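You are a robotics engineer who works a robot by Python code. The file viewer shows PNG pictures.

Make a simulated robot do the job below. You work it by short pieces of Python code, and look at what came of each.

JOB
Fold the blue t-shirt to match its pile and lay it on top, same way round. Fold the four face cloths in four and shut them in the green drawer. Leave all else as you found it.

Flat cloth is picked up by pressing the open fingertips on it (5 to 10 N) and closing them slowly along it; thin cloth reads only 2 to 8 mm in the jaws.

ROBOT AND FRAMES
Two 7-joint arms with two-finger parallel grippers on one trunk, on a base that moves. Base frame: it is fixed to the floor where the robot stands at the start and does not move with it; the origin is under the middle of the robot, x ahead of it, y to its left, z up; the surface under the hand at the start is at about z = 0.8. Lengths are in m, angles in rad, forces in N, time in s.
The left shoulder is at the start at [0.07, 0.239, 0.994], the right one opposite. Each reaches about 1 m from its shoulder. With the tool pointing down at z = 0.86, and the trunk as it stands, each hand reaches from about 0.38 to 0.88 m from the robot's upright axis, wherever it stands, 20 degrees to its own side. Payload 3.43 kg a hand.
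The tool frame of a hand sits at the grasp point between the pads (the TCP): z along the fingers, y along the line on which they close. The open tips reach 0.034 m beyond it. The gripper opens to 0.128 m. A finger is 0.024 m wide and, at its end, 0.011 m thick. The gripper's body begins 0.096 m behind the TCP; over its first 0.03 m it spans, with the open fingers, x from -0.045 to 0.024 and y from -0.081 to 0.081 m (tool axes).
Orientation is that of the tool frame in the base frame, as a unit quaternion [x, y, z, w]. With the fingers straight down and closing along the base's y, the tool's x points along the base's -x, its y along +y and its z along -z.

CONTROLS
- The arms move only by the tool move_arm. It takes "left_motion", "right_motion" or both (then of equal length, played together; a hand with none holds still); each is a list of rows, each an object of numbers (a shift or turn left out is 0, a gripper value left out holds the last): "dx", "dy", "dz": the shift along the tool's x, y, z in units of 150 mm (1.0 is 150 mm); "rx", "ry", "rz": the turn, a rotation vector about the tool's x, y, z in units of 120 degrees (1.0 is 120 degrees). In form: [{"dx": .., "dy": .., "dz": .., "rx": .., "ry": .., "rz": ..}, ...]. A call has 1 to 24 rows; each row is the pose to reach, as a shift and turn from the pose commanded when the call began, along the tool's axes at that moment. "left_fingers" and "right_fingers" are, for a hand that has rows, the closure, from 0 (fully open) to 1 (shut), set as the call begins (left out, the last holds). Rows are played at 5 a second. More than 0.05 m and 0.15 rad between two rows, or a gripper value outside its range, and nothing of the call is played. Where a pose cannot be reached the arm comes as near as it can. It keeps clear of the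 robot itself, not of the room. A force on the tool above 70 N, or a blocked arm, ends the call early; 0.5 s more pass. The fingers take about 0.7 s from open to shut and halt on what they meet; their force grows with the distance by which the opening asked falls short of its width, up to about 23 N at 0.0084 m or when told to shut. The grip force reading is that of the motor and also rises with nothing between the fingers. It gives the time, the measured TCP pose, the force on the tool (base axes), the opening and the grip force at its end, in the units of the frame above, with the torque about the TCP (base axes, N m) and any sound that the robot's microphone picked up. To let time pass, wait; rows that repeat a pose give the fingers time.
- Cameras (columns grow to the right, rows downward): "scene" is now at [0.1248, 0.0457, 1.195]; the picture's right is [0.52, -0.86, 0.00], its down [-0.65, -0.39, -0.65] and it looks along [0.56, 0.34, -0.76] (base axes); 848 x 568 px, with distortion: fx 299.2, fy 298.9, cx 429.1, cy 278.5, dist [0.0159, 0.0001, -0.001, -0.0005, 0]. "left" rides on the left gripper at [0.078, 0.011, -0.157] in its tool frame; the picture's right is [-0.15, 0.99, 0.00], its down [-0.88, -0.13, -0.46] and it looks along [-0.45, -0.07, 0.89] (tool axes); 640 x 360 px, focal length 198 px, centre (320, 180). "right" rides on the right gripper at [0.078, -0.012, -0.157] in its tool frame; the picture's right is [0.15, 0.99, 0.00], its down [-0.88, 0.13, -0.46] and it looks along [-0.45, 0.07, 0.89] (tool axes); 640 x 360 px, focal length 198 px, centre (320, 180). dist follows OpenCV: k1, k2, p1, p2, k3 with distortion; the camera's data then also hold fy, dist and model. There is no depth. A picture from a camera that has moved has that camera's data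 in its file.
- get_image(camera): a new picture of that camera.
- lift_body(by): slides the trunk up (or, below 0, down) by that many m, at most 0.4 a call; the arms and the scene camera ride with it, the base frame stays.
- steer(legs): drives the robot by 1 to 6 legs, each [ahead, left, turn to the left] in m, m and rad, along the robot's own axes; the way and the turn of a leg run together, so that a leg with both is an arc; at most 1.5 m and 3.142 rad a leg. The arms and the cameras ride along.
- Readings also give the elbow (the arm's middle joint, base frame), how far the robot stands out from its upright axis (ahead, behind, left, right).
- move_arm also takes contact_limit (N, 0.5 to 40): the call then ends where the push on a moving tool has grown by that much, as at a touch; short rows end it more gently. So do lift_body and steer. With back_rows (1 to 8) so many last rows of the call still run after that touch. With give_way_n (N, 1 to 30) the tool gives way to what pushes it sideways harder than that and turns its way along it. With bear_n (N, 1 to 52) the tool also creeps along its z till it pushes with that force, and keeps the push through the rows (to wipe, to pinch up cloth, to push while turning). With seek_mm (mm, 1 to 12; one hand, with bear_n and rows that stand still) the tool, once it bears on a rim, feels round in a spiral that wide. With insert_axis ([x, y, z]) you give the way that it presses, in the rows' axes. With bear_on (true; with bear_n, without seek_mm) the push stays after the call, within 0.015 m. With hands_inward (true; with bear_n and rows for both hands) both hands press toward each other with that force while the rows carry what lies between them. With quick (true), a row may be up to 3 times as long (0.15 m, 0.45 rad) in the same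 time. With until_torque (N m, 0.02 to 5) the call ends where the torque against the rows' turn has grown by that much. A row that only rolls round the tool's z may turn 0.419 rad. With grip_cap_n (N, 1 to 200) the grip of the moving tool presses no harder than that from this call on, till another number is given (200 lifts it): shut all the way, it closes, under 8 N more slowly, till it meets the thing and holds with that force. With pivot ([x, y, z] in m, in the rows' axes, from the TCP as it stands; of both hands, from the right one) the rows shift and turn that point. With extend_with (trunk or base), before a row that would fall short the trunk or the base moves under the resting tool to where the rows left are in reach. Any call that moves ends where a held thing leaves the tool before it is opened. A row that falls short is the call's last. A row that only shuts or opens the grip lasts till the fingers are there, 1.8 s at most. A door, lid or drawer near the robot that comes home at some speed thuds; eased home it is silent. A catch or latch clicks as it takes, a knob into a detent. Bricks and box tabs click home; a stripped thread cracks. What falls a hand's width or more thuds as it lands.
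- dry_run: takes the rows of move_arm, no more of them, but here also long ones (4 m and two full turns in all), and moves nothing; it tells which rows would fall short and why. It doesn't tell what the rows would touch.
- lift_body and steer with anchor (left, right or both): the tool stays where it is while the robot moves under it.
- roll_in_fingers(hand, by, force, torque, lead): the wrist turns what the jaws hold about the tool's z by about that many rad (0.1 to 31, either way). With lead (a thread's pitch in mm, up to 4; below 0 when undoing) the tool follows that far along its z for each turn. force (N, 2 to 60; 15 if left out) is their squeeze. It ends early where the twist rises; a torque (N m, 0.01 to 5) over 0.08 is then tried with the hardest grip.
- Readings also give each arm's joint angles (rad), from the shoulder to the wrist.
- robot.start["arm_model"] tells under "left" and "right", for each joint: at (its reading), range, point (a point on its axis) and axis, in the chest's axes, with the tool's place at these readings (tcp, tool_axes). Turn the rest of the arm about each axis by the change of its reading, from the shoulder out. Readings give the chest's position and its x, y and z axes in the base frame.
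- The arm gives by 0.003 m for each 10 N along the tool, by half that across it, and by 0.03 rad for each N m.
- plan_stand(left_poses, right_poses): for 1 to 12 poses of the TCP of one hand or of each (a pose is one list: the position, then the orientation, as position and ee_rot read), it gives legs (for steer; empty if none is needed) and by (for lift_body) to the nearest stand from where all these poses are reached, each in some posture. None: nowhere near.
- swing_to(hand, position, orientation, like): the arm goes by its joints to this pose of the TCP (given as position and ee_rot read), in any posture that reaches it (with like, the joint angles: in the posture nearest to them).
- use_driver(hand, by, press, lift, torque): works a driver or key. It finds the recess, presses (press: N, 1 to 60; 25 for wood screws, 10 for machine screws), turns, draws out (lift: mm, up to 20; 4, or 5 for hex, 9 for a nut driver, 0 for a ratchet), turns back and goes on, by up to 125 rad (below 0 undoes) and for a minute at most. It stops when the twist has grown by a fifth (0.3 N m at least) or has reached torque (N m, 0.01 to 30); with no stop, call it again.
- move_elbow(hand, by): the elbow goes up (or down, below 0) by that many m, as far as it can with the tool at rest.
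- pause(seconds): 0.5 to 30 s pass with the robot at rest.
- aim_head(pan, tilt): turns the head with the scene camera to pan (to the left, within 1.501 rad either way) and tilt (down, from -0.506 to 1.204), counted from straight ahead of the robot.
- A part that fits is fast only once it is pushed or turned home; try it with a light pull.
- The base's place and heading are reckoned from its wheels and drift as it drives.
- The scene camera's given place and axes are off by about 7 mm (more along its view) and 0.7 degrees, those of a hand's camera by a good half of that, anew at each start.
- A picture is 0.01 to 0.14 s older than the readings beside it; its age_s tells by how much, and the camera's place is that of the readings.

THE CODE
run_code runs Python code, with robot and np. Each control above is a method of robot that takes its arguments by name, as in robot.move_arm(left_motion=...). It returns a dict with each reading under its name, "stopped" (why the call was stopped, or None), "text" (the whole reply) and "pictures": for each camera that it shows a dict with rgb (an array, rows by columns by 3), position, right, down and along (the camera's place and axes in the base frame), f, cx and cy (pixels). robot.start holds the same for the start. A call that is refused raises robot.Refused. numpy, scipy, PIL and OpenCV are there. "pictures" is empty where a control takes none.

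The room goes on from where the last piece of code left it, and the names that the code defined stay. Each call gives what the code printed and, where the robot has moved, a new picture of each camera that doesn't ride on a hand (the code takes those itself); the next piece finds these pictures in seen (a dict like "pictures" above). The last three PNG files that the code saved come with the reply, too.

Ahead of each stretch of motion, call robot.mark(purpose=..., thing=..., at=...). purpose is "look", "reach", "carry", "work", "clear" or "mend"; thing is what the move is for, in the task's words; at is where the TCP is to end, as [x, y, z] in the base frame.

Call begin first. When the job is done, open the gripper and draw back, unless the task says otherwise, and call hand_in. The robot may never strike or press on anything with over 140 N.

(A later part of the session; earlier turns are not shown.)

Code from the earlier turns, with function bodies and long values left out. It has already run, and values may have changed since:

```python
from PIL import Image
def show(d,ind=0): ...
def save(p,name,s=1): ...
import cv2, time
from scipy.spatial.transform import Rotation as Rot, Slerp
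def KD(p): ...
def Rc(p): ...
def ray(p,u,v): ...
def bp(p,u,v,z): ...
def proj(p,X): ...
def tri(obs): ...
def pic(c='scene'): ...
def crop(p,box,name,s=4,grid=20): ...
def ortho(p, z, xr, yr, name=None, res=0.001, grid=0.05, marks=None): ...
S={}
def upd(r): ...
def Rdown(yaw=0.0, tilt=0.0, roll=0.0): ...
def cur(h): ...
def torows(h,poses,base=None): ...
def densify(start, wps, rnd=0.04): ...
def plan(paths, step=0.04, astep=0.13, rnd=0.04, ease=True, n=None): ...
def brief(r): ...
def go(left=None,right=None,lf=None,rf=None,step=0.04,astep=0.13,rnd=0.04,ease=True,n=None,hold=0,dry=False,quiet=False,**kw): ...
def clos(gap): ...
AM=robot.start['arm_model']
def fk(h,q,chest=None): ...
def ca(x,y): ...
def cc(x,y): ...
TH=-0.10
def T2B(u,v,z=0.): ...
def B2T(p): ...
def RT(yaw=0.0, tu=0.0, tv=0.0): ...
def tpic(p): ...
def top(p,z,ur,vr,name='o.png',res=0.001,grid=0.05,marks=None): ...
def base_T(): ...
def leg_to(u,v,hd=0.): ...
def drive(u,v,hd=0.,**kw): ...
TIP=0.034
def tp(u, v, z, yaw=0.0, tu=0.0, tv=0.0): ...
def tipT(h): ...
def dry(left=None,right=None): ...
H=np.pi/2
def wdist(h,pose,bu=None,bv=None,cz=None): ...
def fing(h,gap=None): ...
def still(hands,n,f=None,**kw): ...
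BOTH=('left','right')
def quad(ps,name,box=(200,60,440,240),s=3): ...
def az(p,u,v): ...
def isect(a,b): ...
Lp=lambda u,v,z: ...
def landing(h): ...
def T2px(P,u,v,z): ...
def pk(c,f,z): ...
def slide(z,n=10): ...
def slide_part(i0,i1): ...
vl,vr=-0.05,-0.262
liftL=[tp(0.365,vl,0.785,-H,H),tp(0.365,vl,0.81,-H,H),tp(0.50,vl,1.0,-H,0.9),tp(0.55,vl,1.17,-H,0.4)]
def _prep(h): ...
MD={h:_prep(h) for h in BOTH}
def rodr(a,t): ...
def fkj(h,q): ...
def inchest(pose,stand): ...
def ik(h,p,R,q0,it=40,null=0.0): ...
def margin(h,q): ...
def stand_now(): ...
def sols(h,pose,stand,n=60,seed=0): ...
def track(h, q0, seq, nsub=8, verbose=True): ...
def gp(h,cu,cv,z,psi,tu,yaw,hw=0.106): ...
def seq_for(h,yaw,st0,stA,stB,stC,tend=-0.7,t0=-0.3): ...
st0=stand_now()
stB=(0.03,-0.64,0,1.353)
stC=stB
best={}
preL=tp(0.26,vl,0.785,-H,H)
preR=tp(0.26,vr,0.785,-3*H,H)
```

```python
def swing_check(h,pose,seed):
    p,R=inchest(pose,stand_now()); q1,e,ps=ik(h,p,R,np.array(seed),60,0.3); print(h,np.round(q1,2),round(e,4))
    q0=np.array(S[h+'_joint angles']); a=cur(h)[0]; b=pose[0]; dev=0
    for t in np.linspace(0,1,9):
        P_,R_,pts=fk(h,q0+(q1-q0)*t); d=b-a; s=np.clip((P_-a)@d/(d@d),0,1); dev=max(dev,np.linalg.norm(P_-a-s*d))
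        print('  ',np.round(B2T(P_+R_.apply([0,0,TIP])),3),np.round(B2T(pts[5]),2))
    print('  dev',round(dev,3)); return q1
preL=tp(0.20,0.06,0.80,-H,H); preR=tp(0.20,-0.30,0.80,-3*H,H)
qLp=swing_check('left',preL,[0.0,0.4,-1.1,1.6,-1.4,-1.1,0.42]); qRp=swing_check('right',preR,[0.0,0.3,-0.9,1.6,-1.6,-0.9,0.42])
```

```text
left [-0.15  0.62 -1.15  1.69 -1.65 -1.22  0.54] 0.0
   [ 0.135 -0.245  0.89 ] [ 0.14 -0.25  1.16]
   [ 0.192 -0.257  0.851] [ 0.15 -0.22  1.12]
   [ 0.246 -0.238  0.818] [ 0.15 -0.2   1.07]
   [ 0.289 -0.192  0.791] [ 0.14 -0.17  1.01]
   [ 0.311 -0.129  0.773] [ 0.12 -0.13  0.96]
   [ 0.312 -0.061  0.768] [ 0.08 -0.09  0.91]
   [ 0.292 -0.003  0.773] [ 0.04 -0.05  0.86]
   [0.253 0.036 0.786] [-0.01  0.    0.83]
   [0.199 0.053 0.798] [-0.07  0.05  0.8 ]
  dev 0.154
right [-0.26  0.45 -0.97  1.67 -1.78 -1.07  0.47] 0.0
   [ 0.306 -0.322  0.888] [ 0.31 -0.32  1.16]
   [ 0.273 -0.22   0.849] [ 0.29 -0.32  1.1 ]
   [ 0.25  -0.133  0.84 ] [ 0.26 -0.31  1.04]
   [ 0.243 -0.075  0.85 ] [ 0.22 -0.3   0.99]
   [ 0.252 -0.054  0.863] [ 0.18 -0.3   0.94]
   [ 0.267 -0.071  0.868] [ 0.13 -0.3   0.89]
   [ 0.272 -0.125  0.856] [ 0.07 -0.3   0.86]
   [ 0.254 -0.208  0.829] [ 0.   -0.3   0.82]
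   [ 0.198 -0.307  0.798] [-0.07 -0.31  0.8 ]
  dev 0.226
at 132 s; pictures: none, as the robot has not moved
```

```python
for Lw in([tp(0.14,0.0,0.87,-0.4,0.3),tp(0.18,0.10,0.84,-1.0,0.9),tp(0.22,0.08,0.80,-H,H)],[tp(0.14,0.0,0.87,-0.4,0.3),tp(0.20,0.10,0.86,-1.0,0.9),tp(0.27,0.08,0.83,-H,H)]):
    r=go(left=Lw,dry=True,rnd=0.08)
    w,q=track('left',S['left_joint angles'],[(cur('left'),stand_now())]+[(w,stand_now()) for w in Lw])
dry(left=Lw+[tp(0.26,vl,0.785,-H,H)]+liftL)
```

```text
dry 21 rows: every row is in reach
    [ 1.14  0.61 -2.05  2.49  0.5  -1.59  1.63] 0.0 0.02 [ 0.4   0.46 -0.17]
    [ 0.6   0.94 -1.93  2.35 -0.58 -1.52  0.85] 0.0 0.16 [ 0.21  0.57 -0.23]
    [ 0.25  0.7  -1.7   1.68 -1.38 -1.55  0.6 ] 0.0 0.45 [ 0.15  0.49 -0.34]
dry 21 rows: every row is in reach
    [ 1.14  0.61 -2.05  2.49  0.5  -1.59  1.63] 0.0 0.02 [ 0.4   0.46 -0.17]
    [ 0.67  0.95 -1.93  2.39 -0.51 -1.53  0.83] 0.0 0.13 [ 0.23  0.57 -0.22]
    [ 0.38  0.72 -1.75  1.75 -1.28 -1.54  0.56] 0.0 0.47 [ 0.19  0.5  -0.32]
every row is in reach
at 132 s; pictures: scene
```

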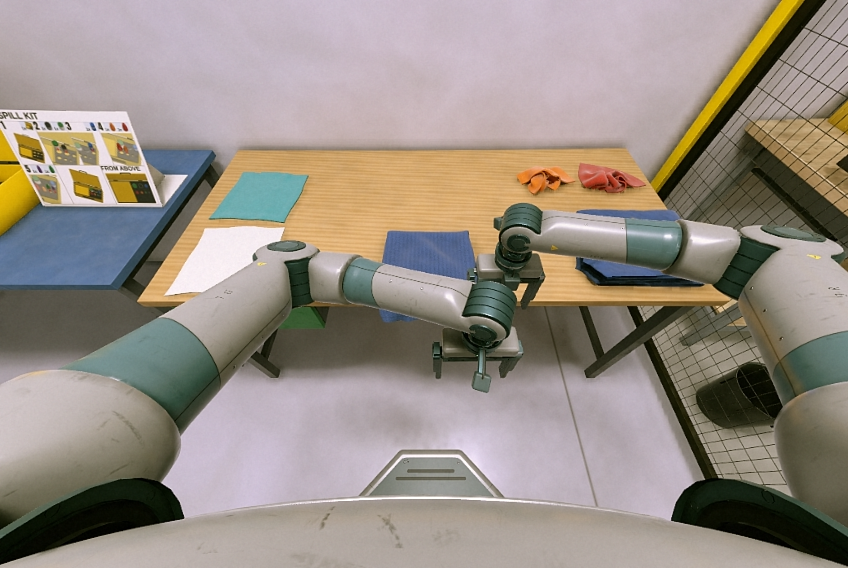

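```python
r=go(left=[tp(0.14,0.0,0.87,-0.4,0.3),tp(0.18,0.11,0.84,-1.0,0.9),tp(0.22,0.10,0.80,-H,H)],rnd=0.08,lf=clos(0.10))
print(S['left_joint angles'])
preR=tp(0.21,-0.235,0.79,-3*H,H)
qRp=swing_check('right',preR,[-0.1,0.3,-1.15,1.6,-1.6,-1.15,0.45])
```

```text
t=137.5 | l [0.195  0.0815 0.8   ] F[ 0.  -2.8 -3.1] gap 0.0999 gf 0.0 | r [ 0.2738 -0.3492  0.9214] F[-0.3  0.3  0.1] gap 0.1281 gf 0.0 
   > left joints allow a turn about the tool's z of: [3.84, -2.269]
[0.419, 0.71, -1.96, 1.689, -1.267, -1.712, 0.675]
right [-0.12  0.36 -1.16  1.57 -1.69 -1.2   0.4 ] 0.0
   [ 0.306 -0.321  0.89 ] [ 0.31 -0.32  1.16]
   [ 0.274 -0.214  0.848] [ 0.29 -0.31  1.1 ]
   [ 0.251 -0.122  0.838] [ 0.26 -0.3   1.04]
   [ 0.244 -0.056  0.848] [ 0.23 -0.29  0.99]
   [ 0.253 -0.026  0.862] [ 0.18 -0.28  0.93]
   [ 0.269 -0.034  0.867] [ 0.13 -0.27  0.89]
   [ 0.277 -0.079  0.854] [ 0.07 -0.26  0.85]
   [ 0.26  -0.152  0.825] [ 0.01 -0.25  0.81]
   [ 0.207 -0.241  0.789] [-0.06 -0.24  0.79]
  dev 0.206
at 137 s; pictures: scene
```

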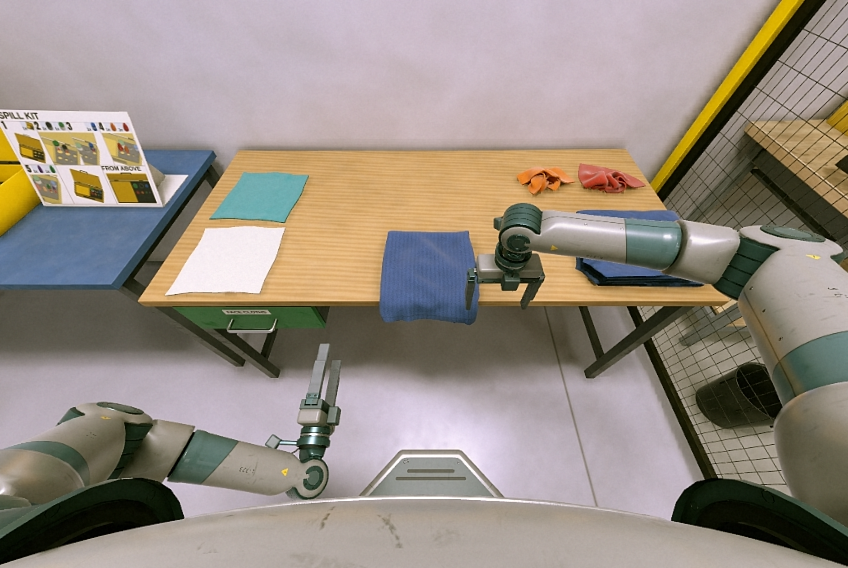

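```python
def swing_clear(h,pose,seed,gap=0.128,q0=None):
    p,R=inchest(pose,stand_now()); q1,e,ps=ik(h,p,R,np.array(seed),60,0.3)
    q0=np.array(S[h+'_joint angles']) if q0 is None else q0; a=fk(h,q0)[0]; b=pose[0]; dev=0; cl=9; vmax=-9
    for t in np.linspace(0,1,41):
        P_,R_,pts=fk(h,q0+(q1-q0)*t); d=b-a; s=np.clip((P_-a)@d/(d@d),0,1); dev=max(dev,np.linalg.norm(P_-a-s*d))
        for s in(-1,1):
            for x in(-.012,.012):
                f=B2T(P_+R_.apply([x,s*(gap/2+0.011),TIP])); cl=min(cl,np.hypot(max(0,0.305-f[0]),max(0,f[2]-0.82))); vmax=max(vmax,f[1])
    print(np.round(q1,2),round(e,4),'dev %.3f clear %.3f vmax %.3f'%(dev,cl,vmax)); return q1
for u,v,z in[(0.21,-0.235,0.79),(0.17,-0.22,0.82),(0.2,-0.2,0.86),(0.16,-0.2,0.86)]:
    swing_clear('right',tp(u,v,z,-3*H,H),[-0.1,0.3,-1.15,1.6,-1.6,-1.15,0.45])
```

```text
[-0.12  0.36 -1.16  1.57 -1.69 -1.2   0.4 ] 0.0 dev 0.208 clear 0.015 vmax -0.003
[-0.19  0.36 -1.18  1.68 -1.71 -1.24  0.31] 0.0 dev 0.203 clear 0.018 vmax 0.006
[-0.16  0.34 -1.16  1.79 -1.64 -1.19  0.16] 0.0 dev 0.190 clear 0.022 vmax 0.019
[-0.21  0.35 -1.19  1.8  -1.7  -1.24  0.18] 0.0 dev 0.191 clear 0.022 vmax 0.018
at 137 s; pictures: none, as the robot has not moved
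```

```python
pre=tp(0.2,-0.2,0.86,-3*H,H); q1=swing_clear('right',pre,[-0.1,0.3,-1.15,1.6,-1.6,-1.15,0.45])
r=upd(robot.swing_to(hand='right',position=[float(x) for x in pre[0]],orientation=[float(x) for x in pre[1].as_quat()],like=[float(x) for x in q1])); brief(r); print(S['right_joint angles'])
r=go(left=[tp(0.265,-0.048,0.79,-H,H)],right=[tp(0.265,-0.255,0.79,-3*H,H)],rf=clos(0.10))
print(tipT('left'),tipT('right'),S['left_joint angles'],S['right_joint angles'])
PL=pic('left');PR=pic('right'); save(PL,'a.png',2); save(PR,'b.png',2); P=pic()
```

```text
[-0.16  0.34 -1.16  1.79 -1.64 -1.19  0.16] 0.0 dev 0.190 clear 0.022 vmax 0.019
t=142.8 | l [0.195  0.0817 0.7999] F[-0.3 -2.6 -2.4] gap 0.0999 gf 0.1 | r [ 0.145  -0.215   0.8604] F[ 0.2  0.7 -2.9] gap 0.1281 gf 0.1 
[-0.169, 0.323, -1.133, 1.791, -1.653, -1.161, 0.159]
t=144.5 | l [ 0.2247 -0.0712  0.7897] F[-0.1 -3.3 -3.4] gap 0.0999 gf 0.1 | r [ 0.2043 -0.2783  0.7897] F[-0.2  0.2 -2.9] gap 0.0999 gf 0.1 
   > left joints allow a turn about the tool's z of: [3.665, -2.443]
   > right joints allow a turn about the tool's z of: [2.443, -4.014]
[ 0.2647 -0.0485  0.7899] [ 0.2651 -0.2564  0.7897] [0.442, 0.412, -1.892, 1.545, -1.171, -1.686, 0.527] [-0.054, 0.367, -1.093, 1.545, -1.646, -1.112, 0.424]
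at 145 s; pictures: scene, a.png, b.png
```

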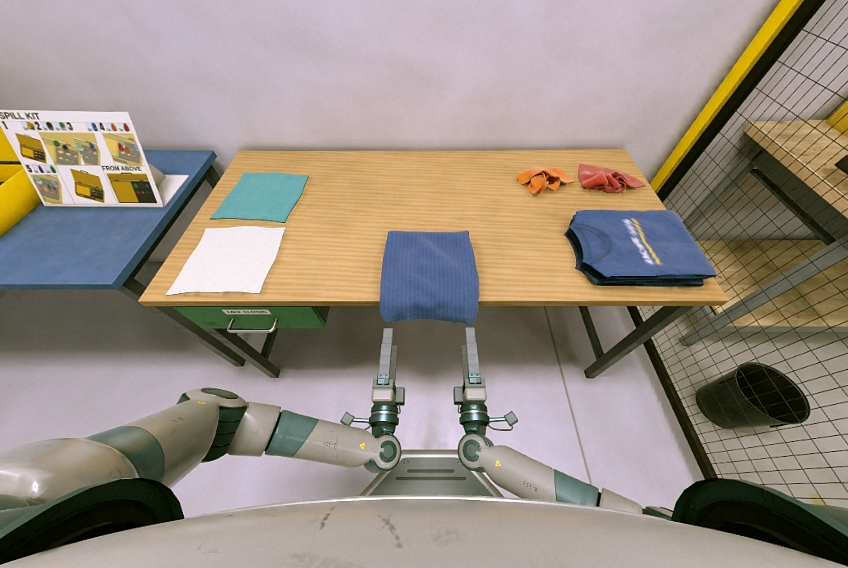

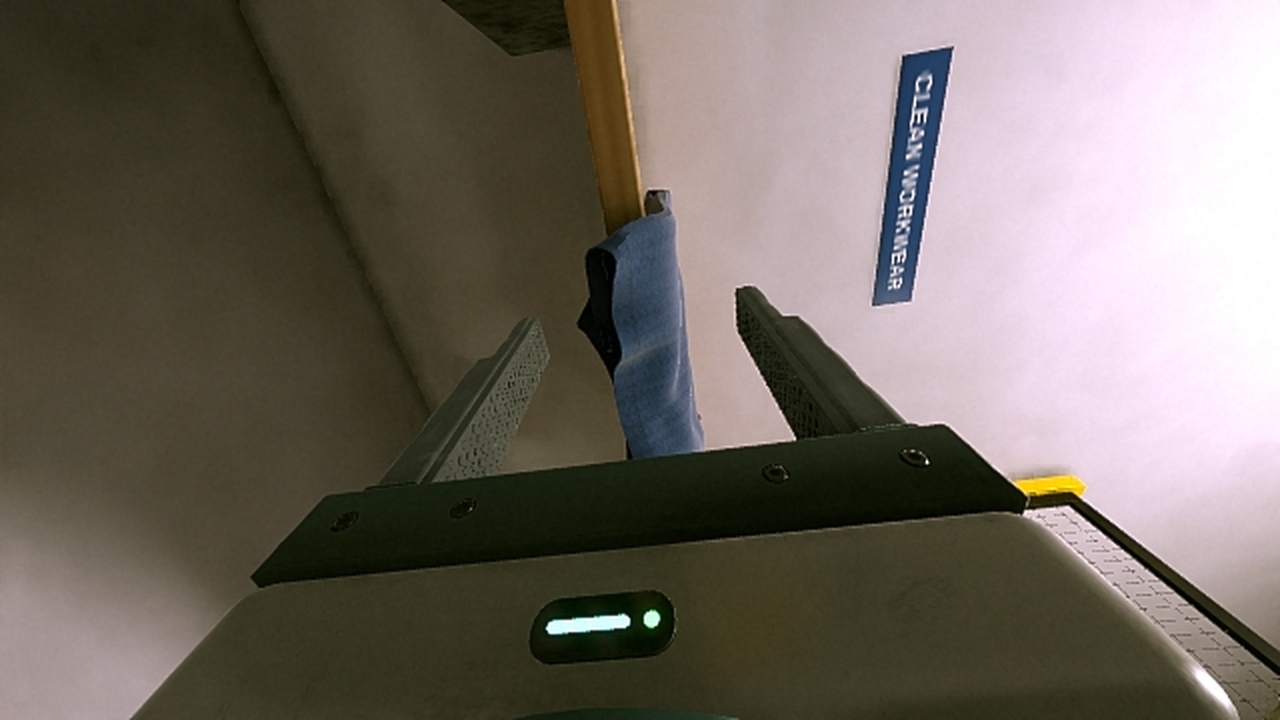

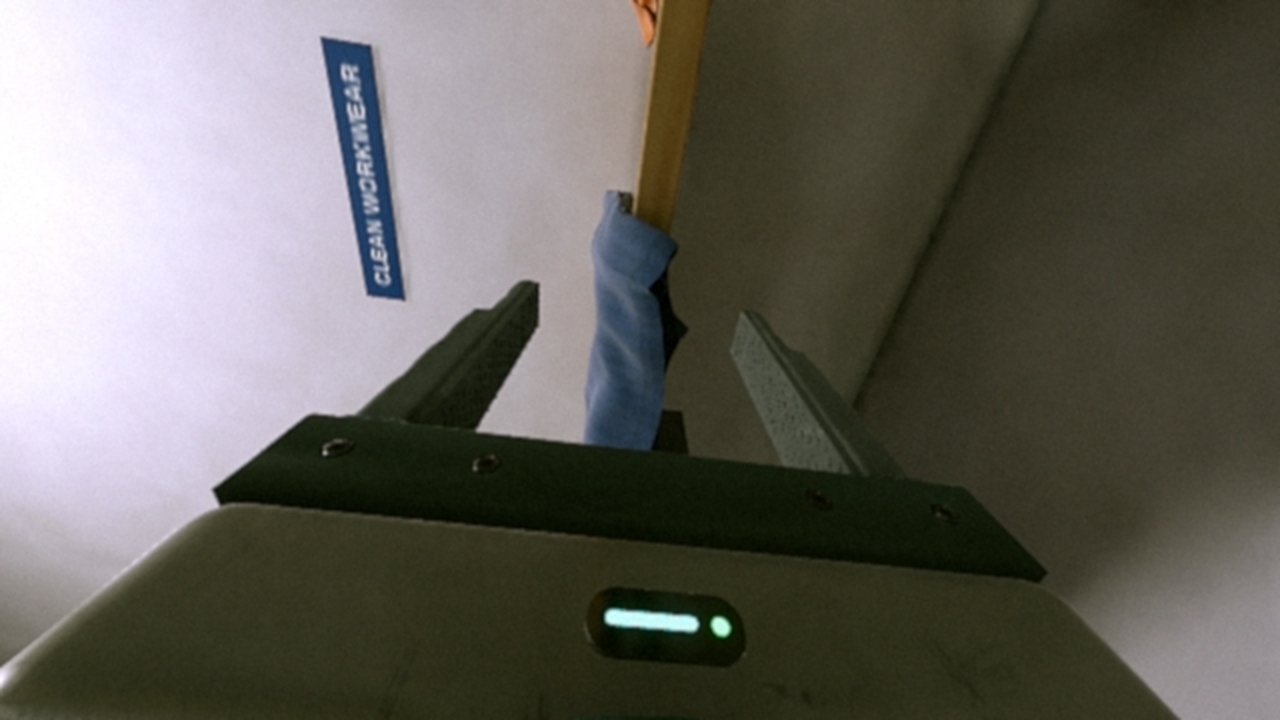

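```python
from PIL import ImageDraw
def cropm(p,box,name,s,pts,grid=10):
    crop(p,box,name,s,grid); im=Image.open(name); d=ImageDraw.Draw(im)
    for X in pts:
        u,v=proj(p,X)[0]; x=(u-box[0]+.5)*s; y=(v-box[1]+.5)*s; d.ellipse([x-3,y-3,x+3,y+3],outline=(255,0,255),width=2)
    im.save(name)
def tipsB(h):
    p,R=cur(h); g=S[h+'_finger_gap']; return [p+R.apply([x,s*(g/2+t),TIP]) for s in(-1,1) for x in(-.012,.012) for t in(0,0.011)]
cropm(P,(360,280,500,390),'a.png',9,tipsB('left')+tipsB('right')+[T2B(0.371,v,z) for v in(0.02,-0.33) for z in(0.8,0.77)])
cropm(PL,(250,60,400,240),'b.png',6,tipsB('left')+[T2B(0.371,v,z) for v in(0.02,0.06) for z in(0.8,0.77)])
cropm(PR,(250,60,400,240),'c.png',6,tipsB('right')+[T2B(0.371,v,z) for v in(-0.33,-0.37) for z in(0.8,0.77)])
```

```text
at 145 s; pictures: a.png, b.png, c.png
```

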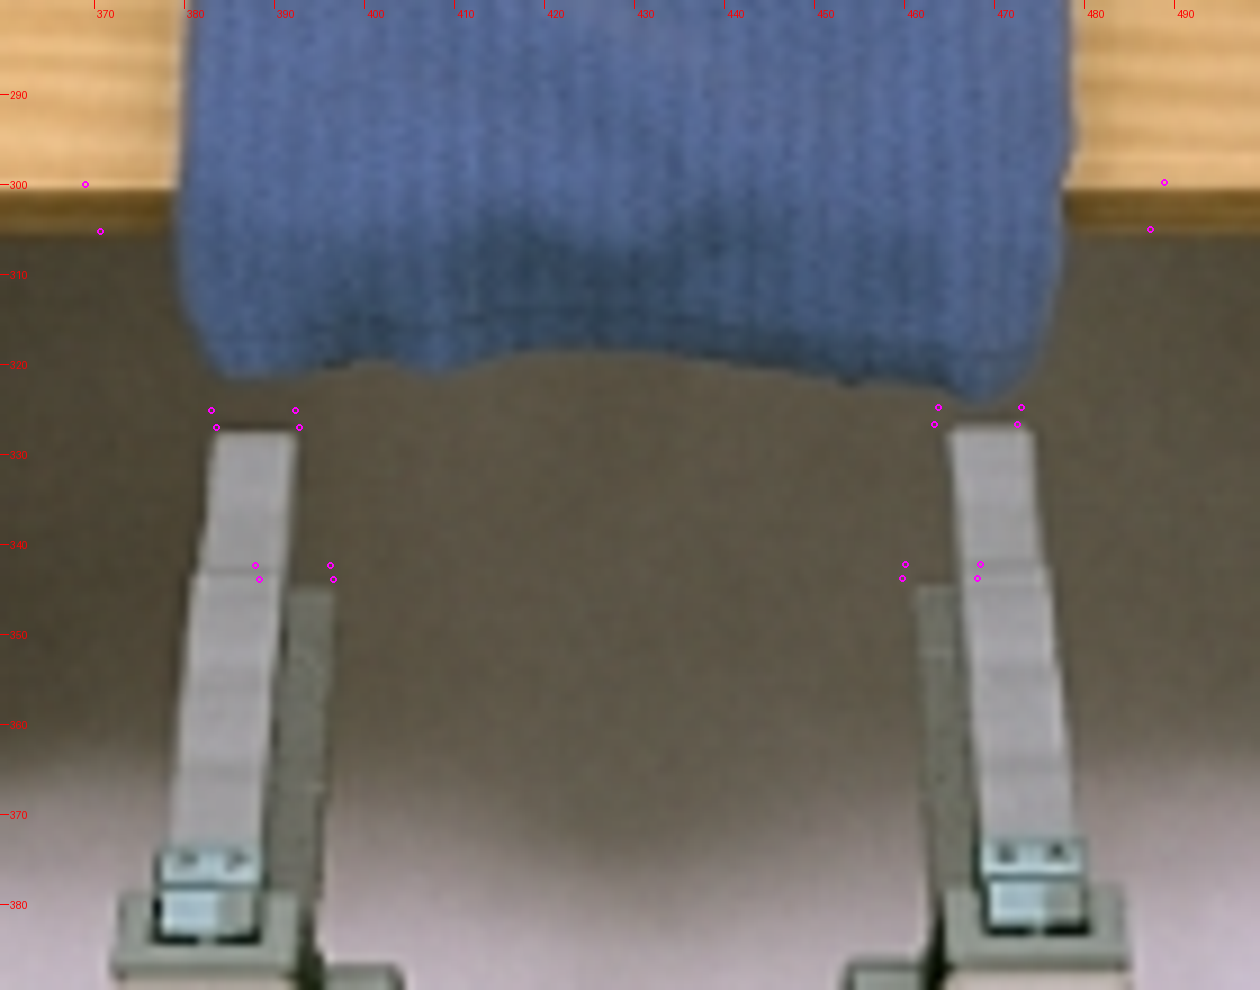

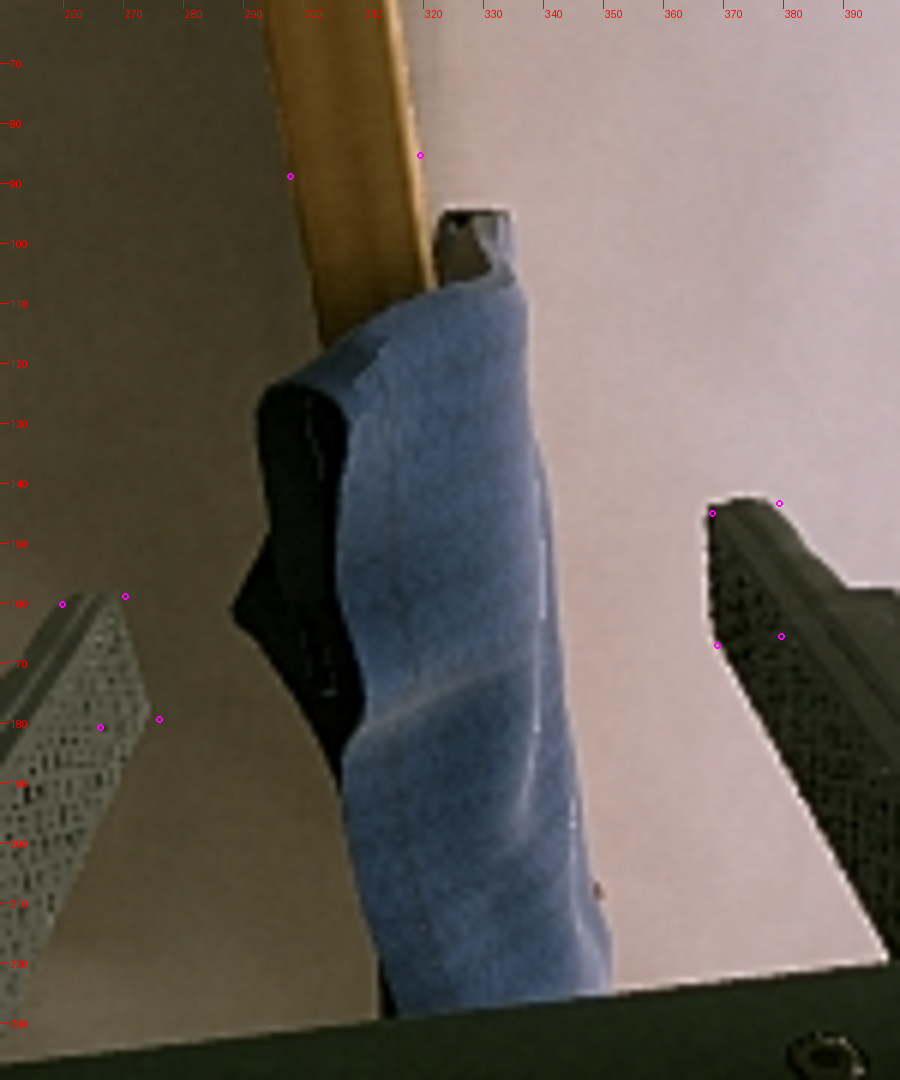

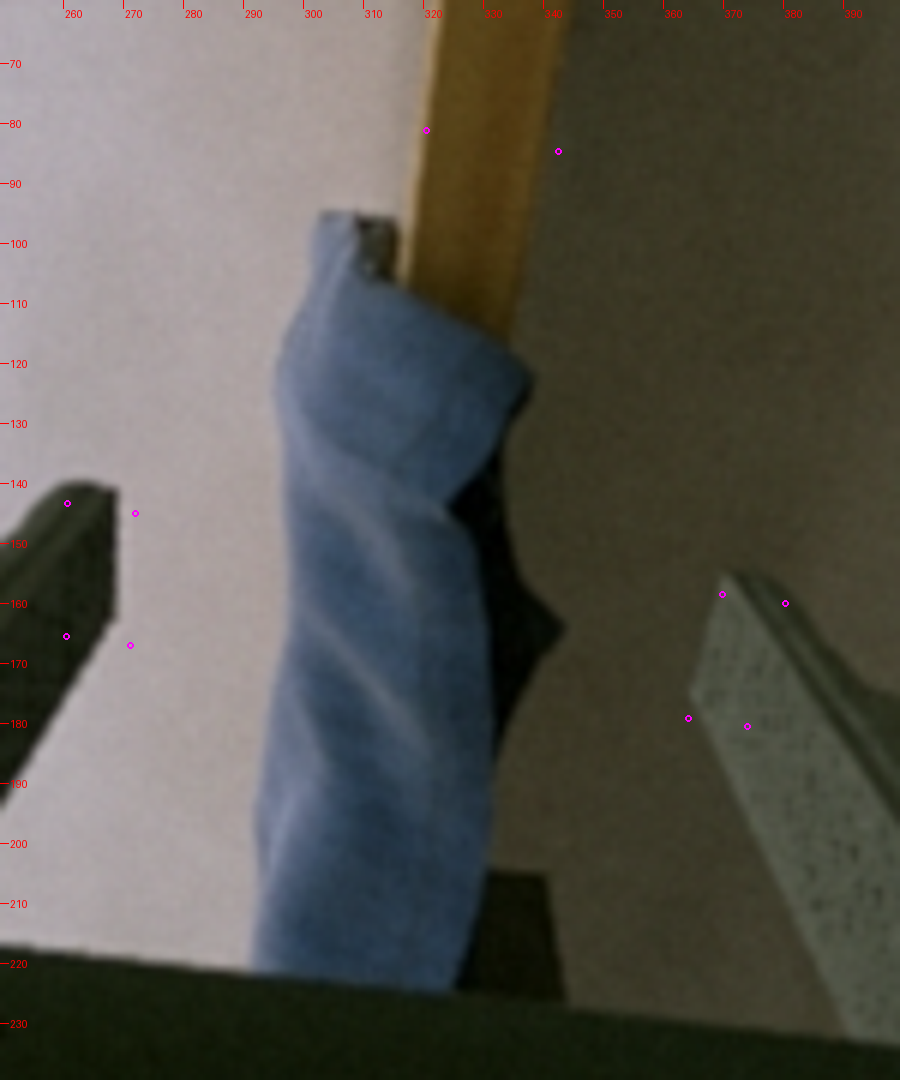

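```python
vl,vr=-0.048,-0.254
robot.mark(purpose="reach", thing="folded blue t-shirt, its overhanging end", at=list(T2B(0.327,vl,0.793)))
r=go(left=[tp(0.31,vl,0.793,-H,H+0.15),tp(0.361,vl,0.798,-H,H+0.2)],right=[tp(0.31,vr,0.793,-3*H,H+0.15),tp(0.361,vr,0.798,-3*H,H+0.2)],step=0.018)
print(tipT('left'),tipT('right'))
PL=pic('left');PR=pic('right'); quad([PL,PR],'a.png',box=(220,60,420,250),s=4)
```

```text
t=146.7 | l [ 0.3214 -0.0807  0.7911] F[-1.1 -4.4 -4.5] gap 0.0999 gf 0.1 | r [ 0.3009 -0.2853  0.7913] F[-0.7 -0.3 -3.2] gap 0.0999 gf 0.1 
   > left joints allow a turn about the tool's z of: [4.014, -2.269]
   > right joints allow a turn about the tool's z of: [2.269, -4.189]
[ 0.3612 -0.0482  0.7979] [ 0.3612 -0.2539  0.7979]
at 147 s; pictures: scene, a.png
```

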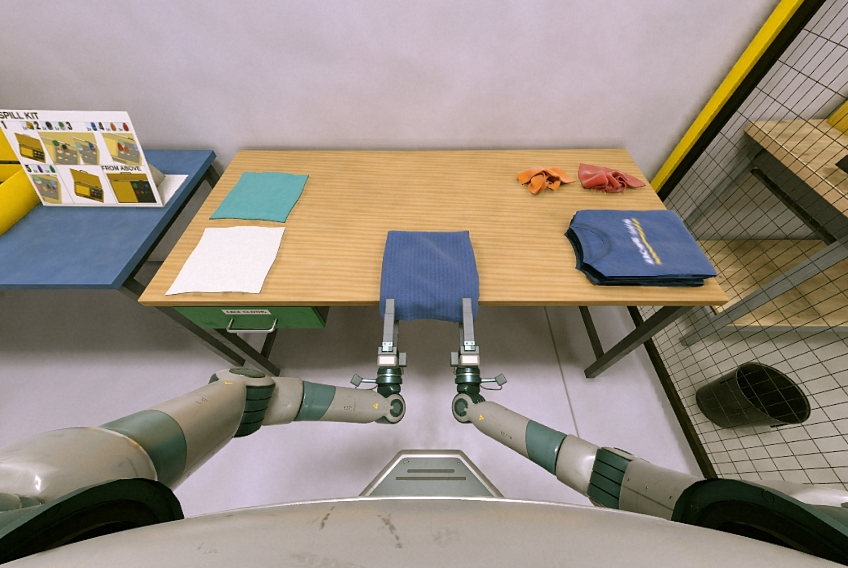

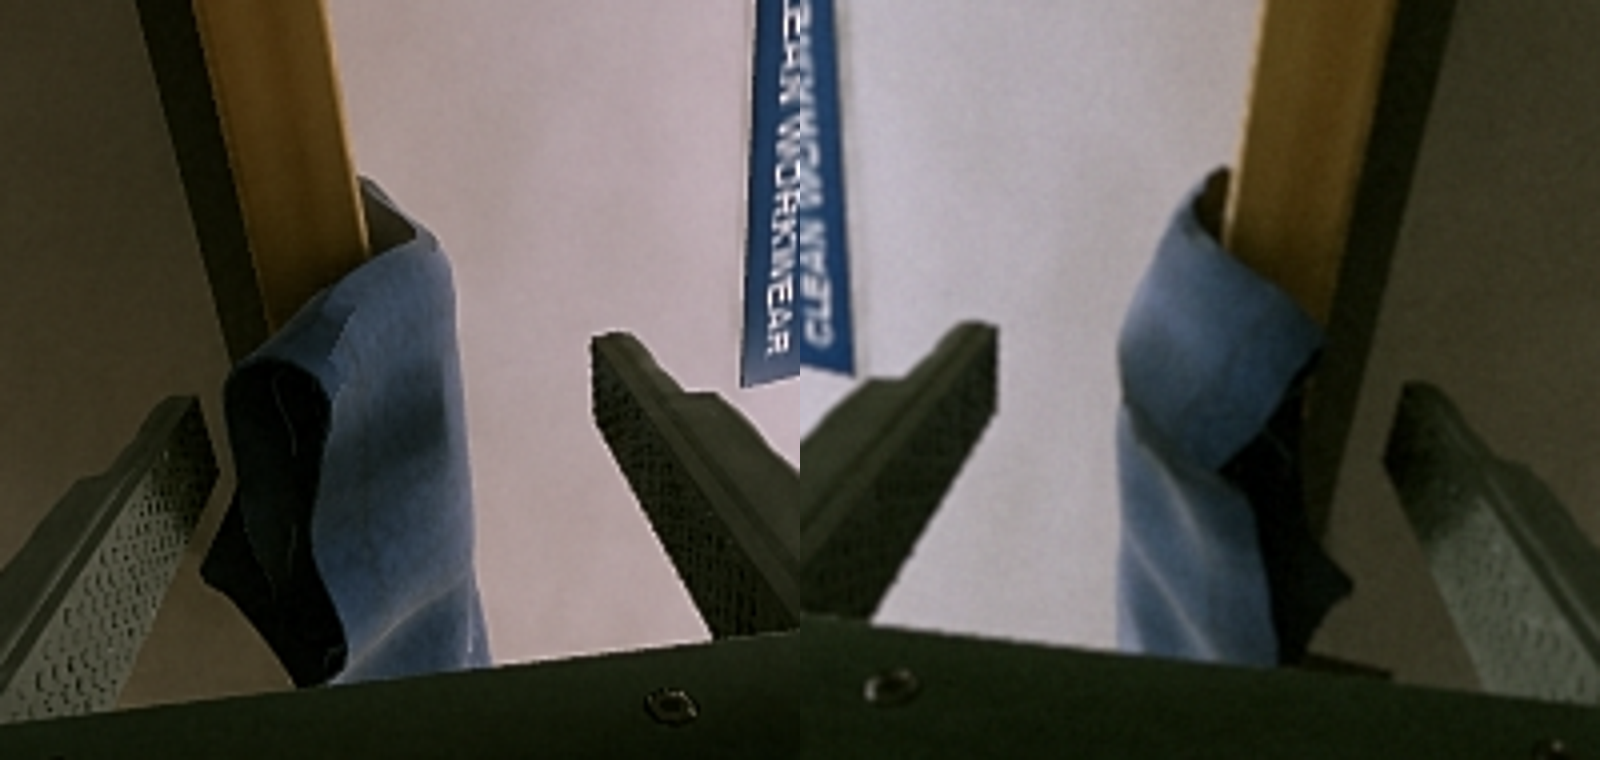

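```python
robot.mark(purpose="carry", thing="folded blue t-shirt, onto its pile", at=list(T2B(0.46,-0.66,0.91)))
r=go(left=[tp(0.361,vl,0.803,-H,H+0.15)],right=[tp(0.361,vr,0.803,-3*H,H+0.15)],n=4,hold=2,lf=1,rf=1,grip_cap_n=12)
PL=pic('left');PR=pic('right'); quad([PL,PR],'a.png',box=(220,60,420,250),s=4)
P=pic(); crop(P,(360,220,500,370),'b.png',6,grid=0)
```

```text
t=148.6 | l [ 0.3206 -0.0805  0.7985] F[ 0.1 -4.  -4.7] gap 0.0567 gf 0.1 | r [ 0.3    -0.2858  0.7975] F[ 0.1  0.2 -3.4] gap 0.0549 gf 0.0 
   > left joints allow a turn about the tool's z of: [4.014, -2.269]
   > right joints allow a turn about the tool's z of: [2.269, -4.014]
at 149 s; pictures: scene, a.png, b.png
```

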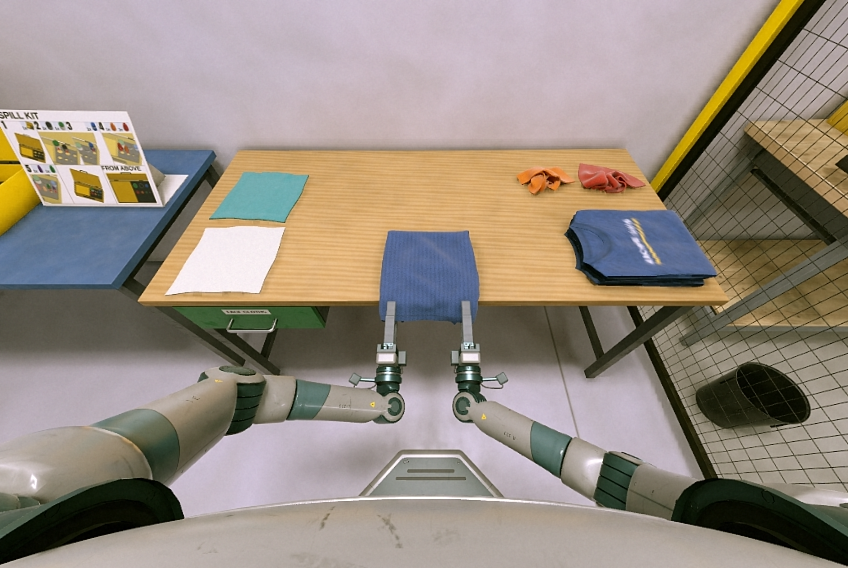

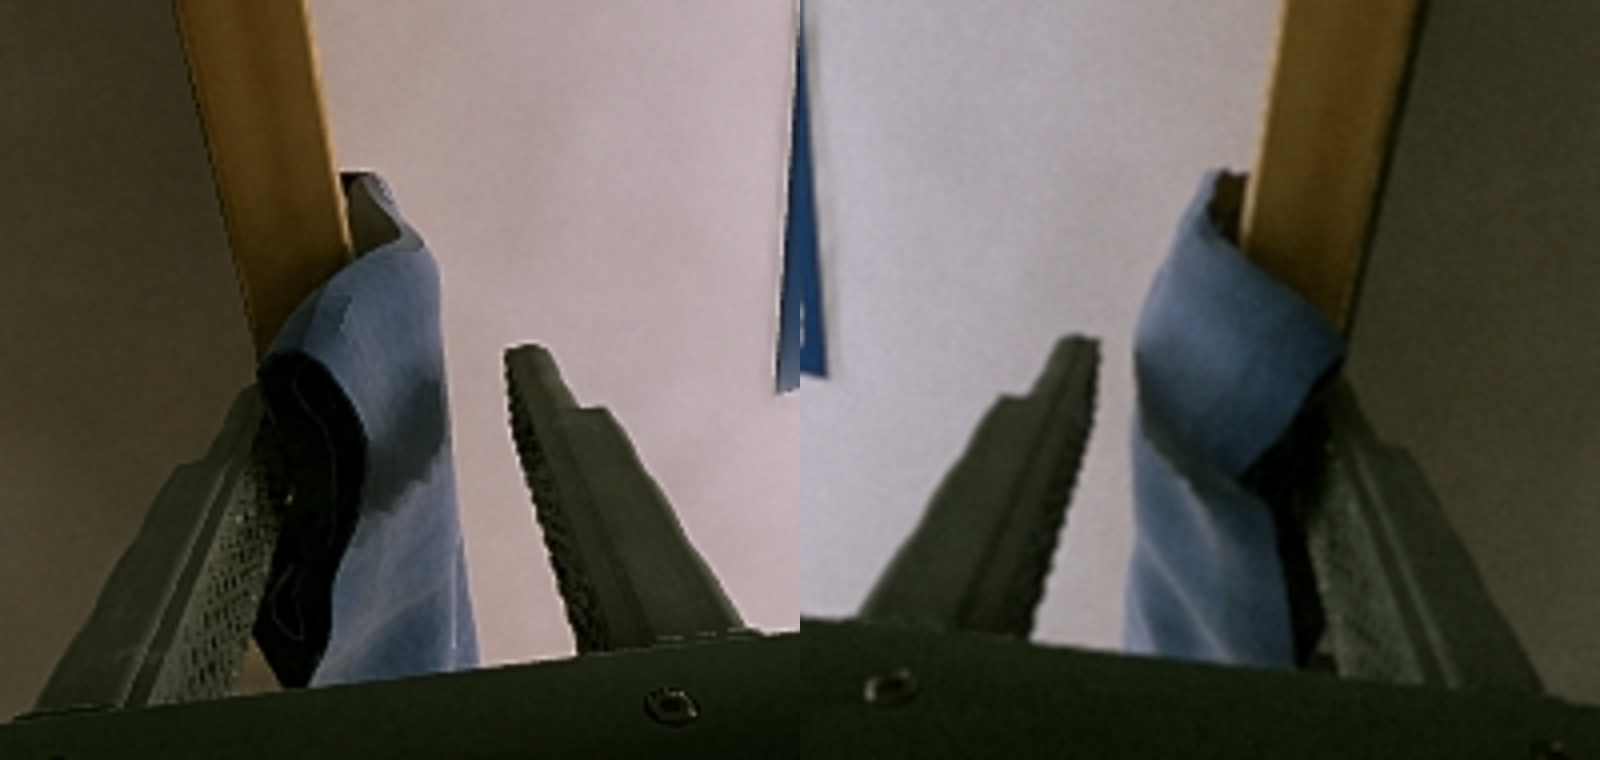

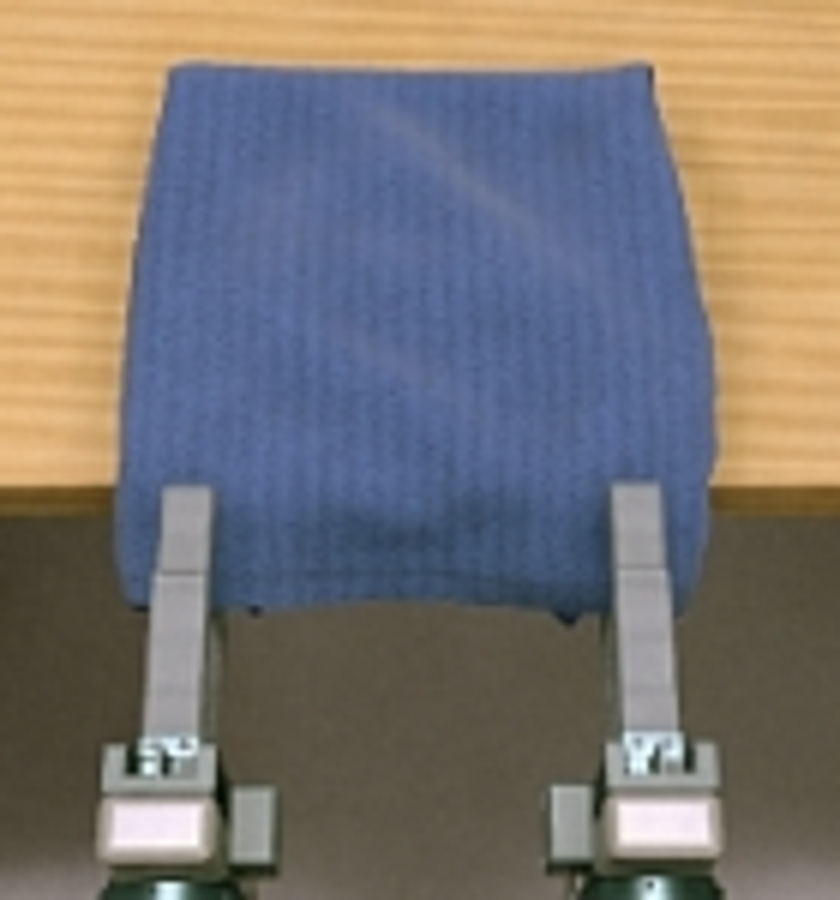

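```python
r=still(BOTH,2,f=1.0)
PL=pic('left');PR=pic('right'); quad([PL,PR],'a.png',box=(220,60,420,250),s=4)
P=pic(); crop(P,(360,220,500,370),'b.png',6,grid=0)
```

```text
t=151.7 | l [ 0.3204 -0.0801  0.7982] F[-0.8 -4.1 -3.7] gap 0.0081 gf 11.1 | r [ 0.3001 -0.2853  0.798 ] F[-0.3 -0.1 -2.9] gap 0.0081 gf 11.4 
   > left joints allow a turn about the tool's z of: [4.014, -2.269]
   > right joints allow a turn about the tool's z of: [2.269, -4.014]
at 152 s; pictures: scene, a.png, b.png
```

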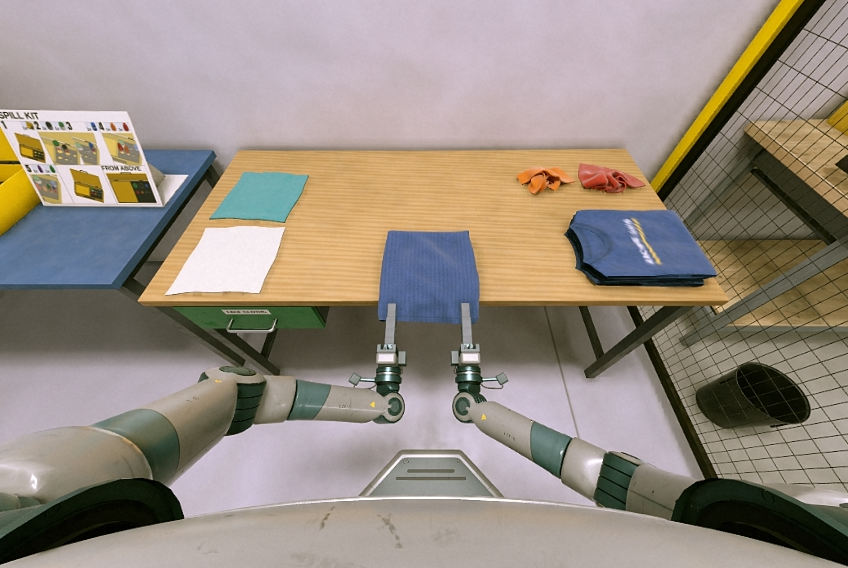

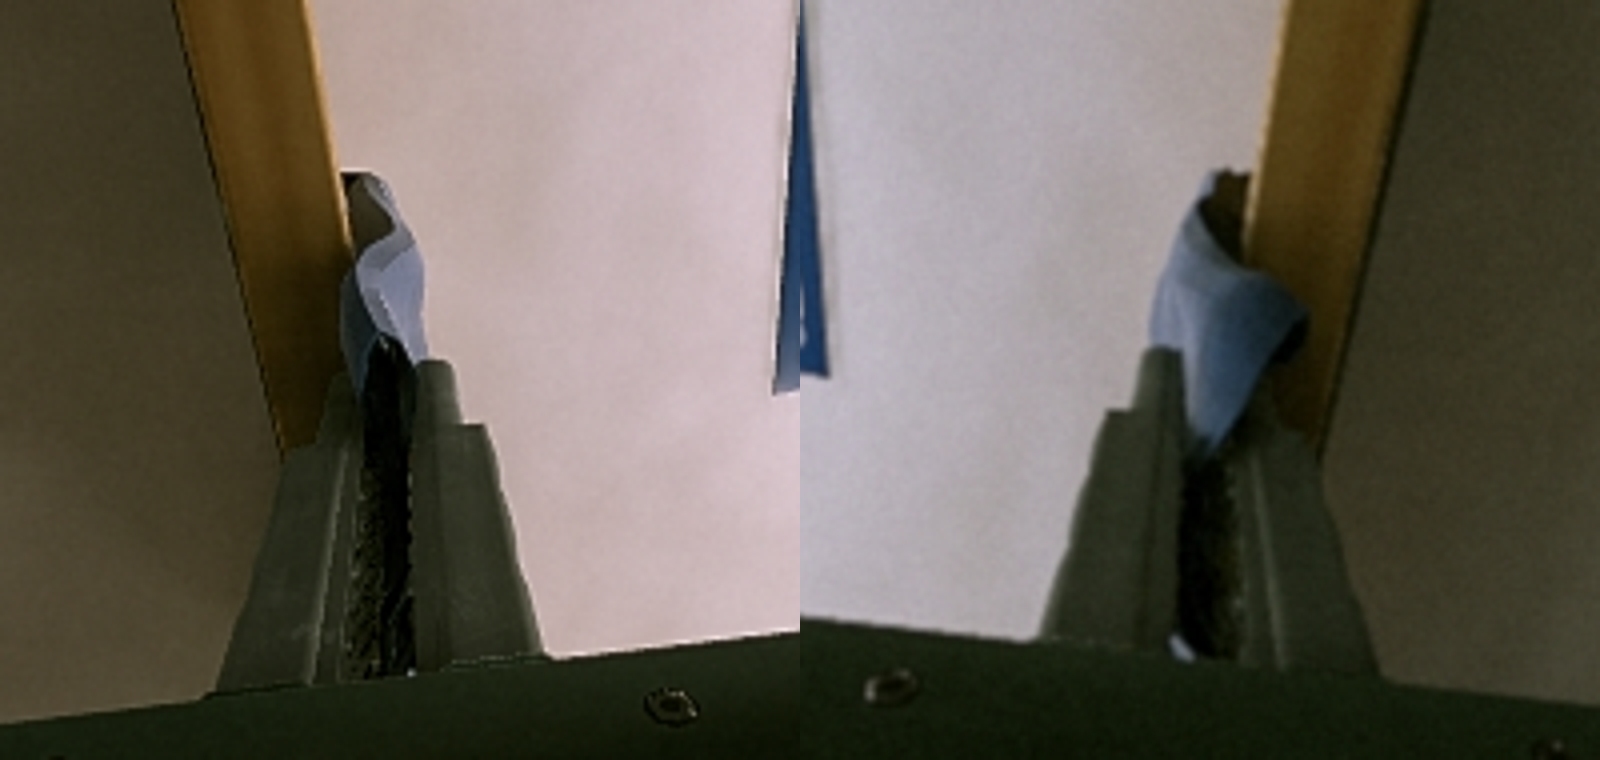

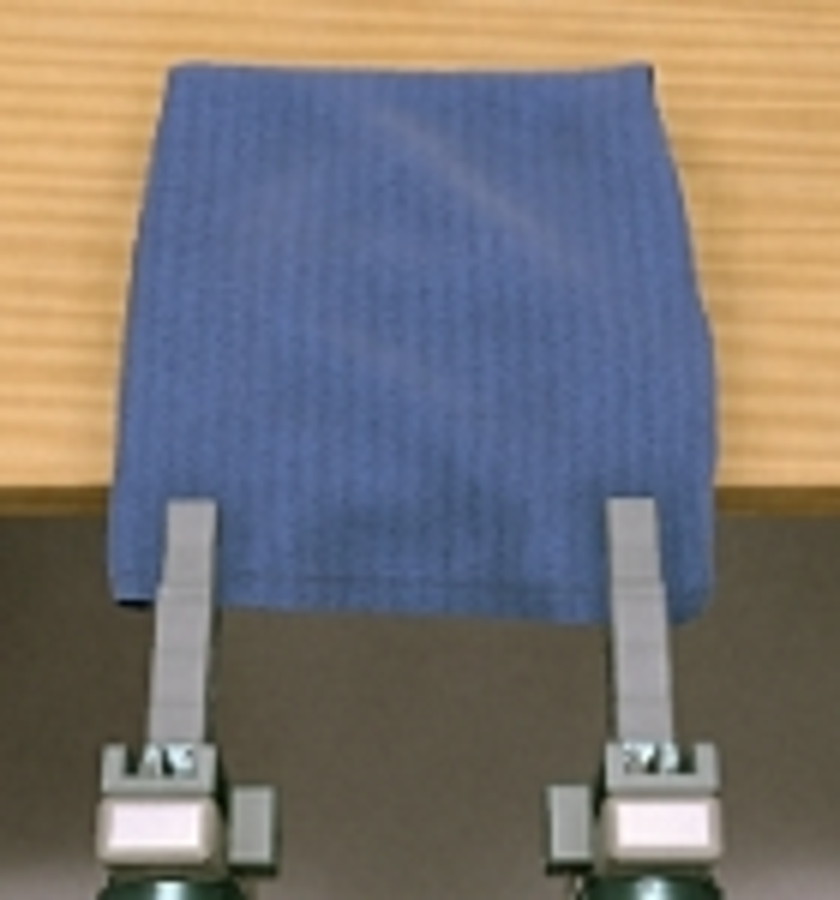

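```python
HW=0.103; YL,YR=-H,-3*H
def lay_seq(h,st,t0,t1):
    y=YL if h=='left' else YR
    return [(gp(h,0.566,-0.96,1.165,H,t0,y,HW),st),(gp(h,0.566,-0.82,1.0,H,(t0+t1)/2,y,HW),st),(gp(h,0.566,-0.675,0.885,H,t1,y,HW),st),(gp(h,0.566,-0.625,0.94,H,t1,y,HW),st)]
seed={'left':[1.81,-0.1,-1.63,1.57,1.74,-1.16,1.8],'right':[1.9,0.6,-2.,1.63,1.69,-1.61,-2.22]}
res=[]
for cz in(1.353,1.44):
  for ub in(0.04,0.10,0.16):
    for vb in(-0.62,-0.67):
      for hd in(0,-0.2):
        st=(ub,vb,hd,cz); w=[]
        for h in BOTH:
            sq=lay_seq(h,st,-0.3,-0.65); p,R=inchest(sq[0][0],st); q,e,ps=ik(h,p,R,seed[h],40,0.5)
            w.append(min(margin(h,q).min()-(10*e if e>2e-3 else 0),track(h,q,sq,3,False)[0]))
        res.append((round(min(w),2),st,np.round(w,2)))
for x in sorted(res,key=lambda x:-x[0])[:8]: print(x)
```

```text
(np.float64(0.1), (0.1, -0.67, 0, 1.353), array([0.13, 0.1 ]))
(np.float64(0.09), (0.04, -0.62, 0, 1.353), array([0.09, 0.17]))
(np.float64(0.09), (0.16, -0.67, 0, 1.44), array([0.09, 0.11]))
(np.float64(0.08), (0.04, -0.62, 0, 1.44), array([0.08, 0.12]))
(np.float64(0.07), (0.1, -0.67, 0, 1.44), array([0.15, 0.07]))
(np.float64(0.06), (0.1, -0.62, 0, 1.353), array([0.06, 0.21]))
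(np.float64(0.05), (0.1, -0.62, 0, 1.44), array([0.05, 0.19]))
(np.float64(0.03), (0.04, -0.67, 0, 1.353), array([0.2 , 0.03]))
at 152 s; pictures: none, as the robot has not moved
```

```python
def both(cu,cv,z,psi,tu): return gp('left',cu,cv,z,psi,tu,YL,HW),gp('right',cu,cv,z,psi,tu,YR,HW)
def gob(ws,**kw):
    W=[both(*w) for w in ws]; return go(left=[w[0] for w in W],right=[w[1] for w in W],**kw)
def dryb(ws):
    W=[both(*w) for w in ws]; dry(left=[w[0] for w in W],right=[w[1] for w in W])
cv=-0.151; bu,bv,_=base_T(); du,dv=bu-0.09,bv+0.65
lift=[(0.368,cv,0.86,0,H-0.1),(0.43,cv,0.96,0,1.05),(0.50,cv,1.07,0,0.55),(0.49,cv,1.15,0,0.25)]
turn=[(0.49+(0.566+du-0.49)*t,cv+(-0.93+dv-cv)*t,1.15+0.02*t,H*t,0.25-0.55*t) for t in np.linspace(0,1,7)[1:]]
lay=[(0.566+du,-0.96+dv,1.15,H,-0.3),(0.566+du,-0.82+dv,1.0,H,-0.48),(0.566+du,-0.675+dv,0.885,H,-0.65),(0.566+du,-0.625+dv,0.94,H,-0.65)]
dryb(lift+turn+lay)
```

```text
every row is in reach
at 152 s; pictures: scene
```

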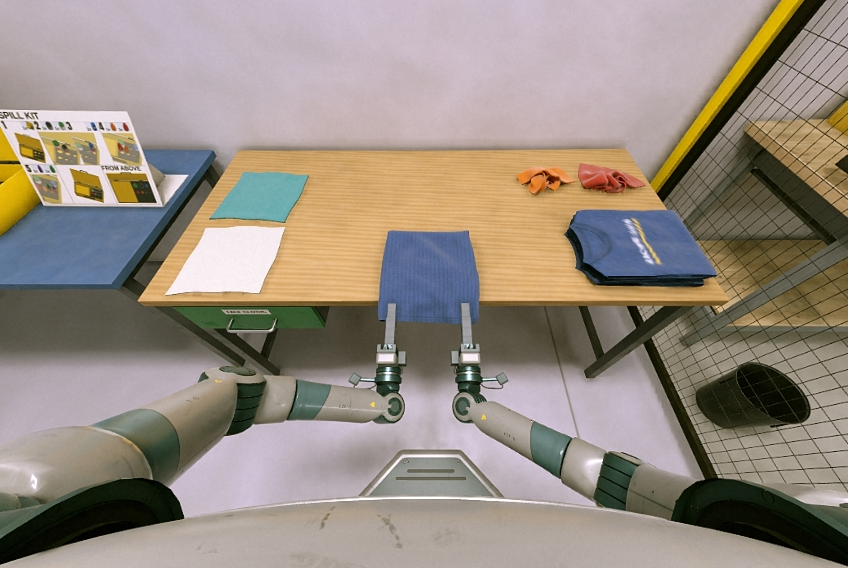

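```python
r=gob(lift,step=0.03,astep=0.1,rnd=0.06,lf=1,rf=1,grip_cap_n=200)
print(S['left_joint angles'],S['right_joint angles'])
P=pic(); crop(P,(280,130,580,400),'b.png',4,grid=0)
PL=pic('left');PR=pic('right'); quad([PL,PR],'a.png',box=(160,40,480,260),s=2)
```

```text
t=156.0 | l [ 0.4746 -0.0971  1.1823] F[-0.2 -0.5 -1.2] gap 0.0078 gf 11.1 | r [ 0.4544 -0.2995  1.1827] F[-0.3  0.5 -1.3] gap 0.0078 gf 10.4 
   > left joints allow a turn about the tool's z of: [2.443, -3.491]
   > right joints allow a turn about the tool's z of: [3.491, -2.443]
[1.445, 0.421, -1.21, 1.613, 1.227, -1.773, -0.476] [1.244, 0.291, -0.873, 1.606, 0.965, -2.019, -0.604]
at 157 s; pictures: scene, b.png, a.png
```

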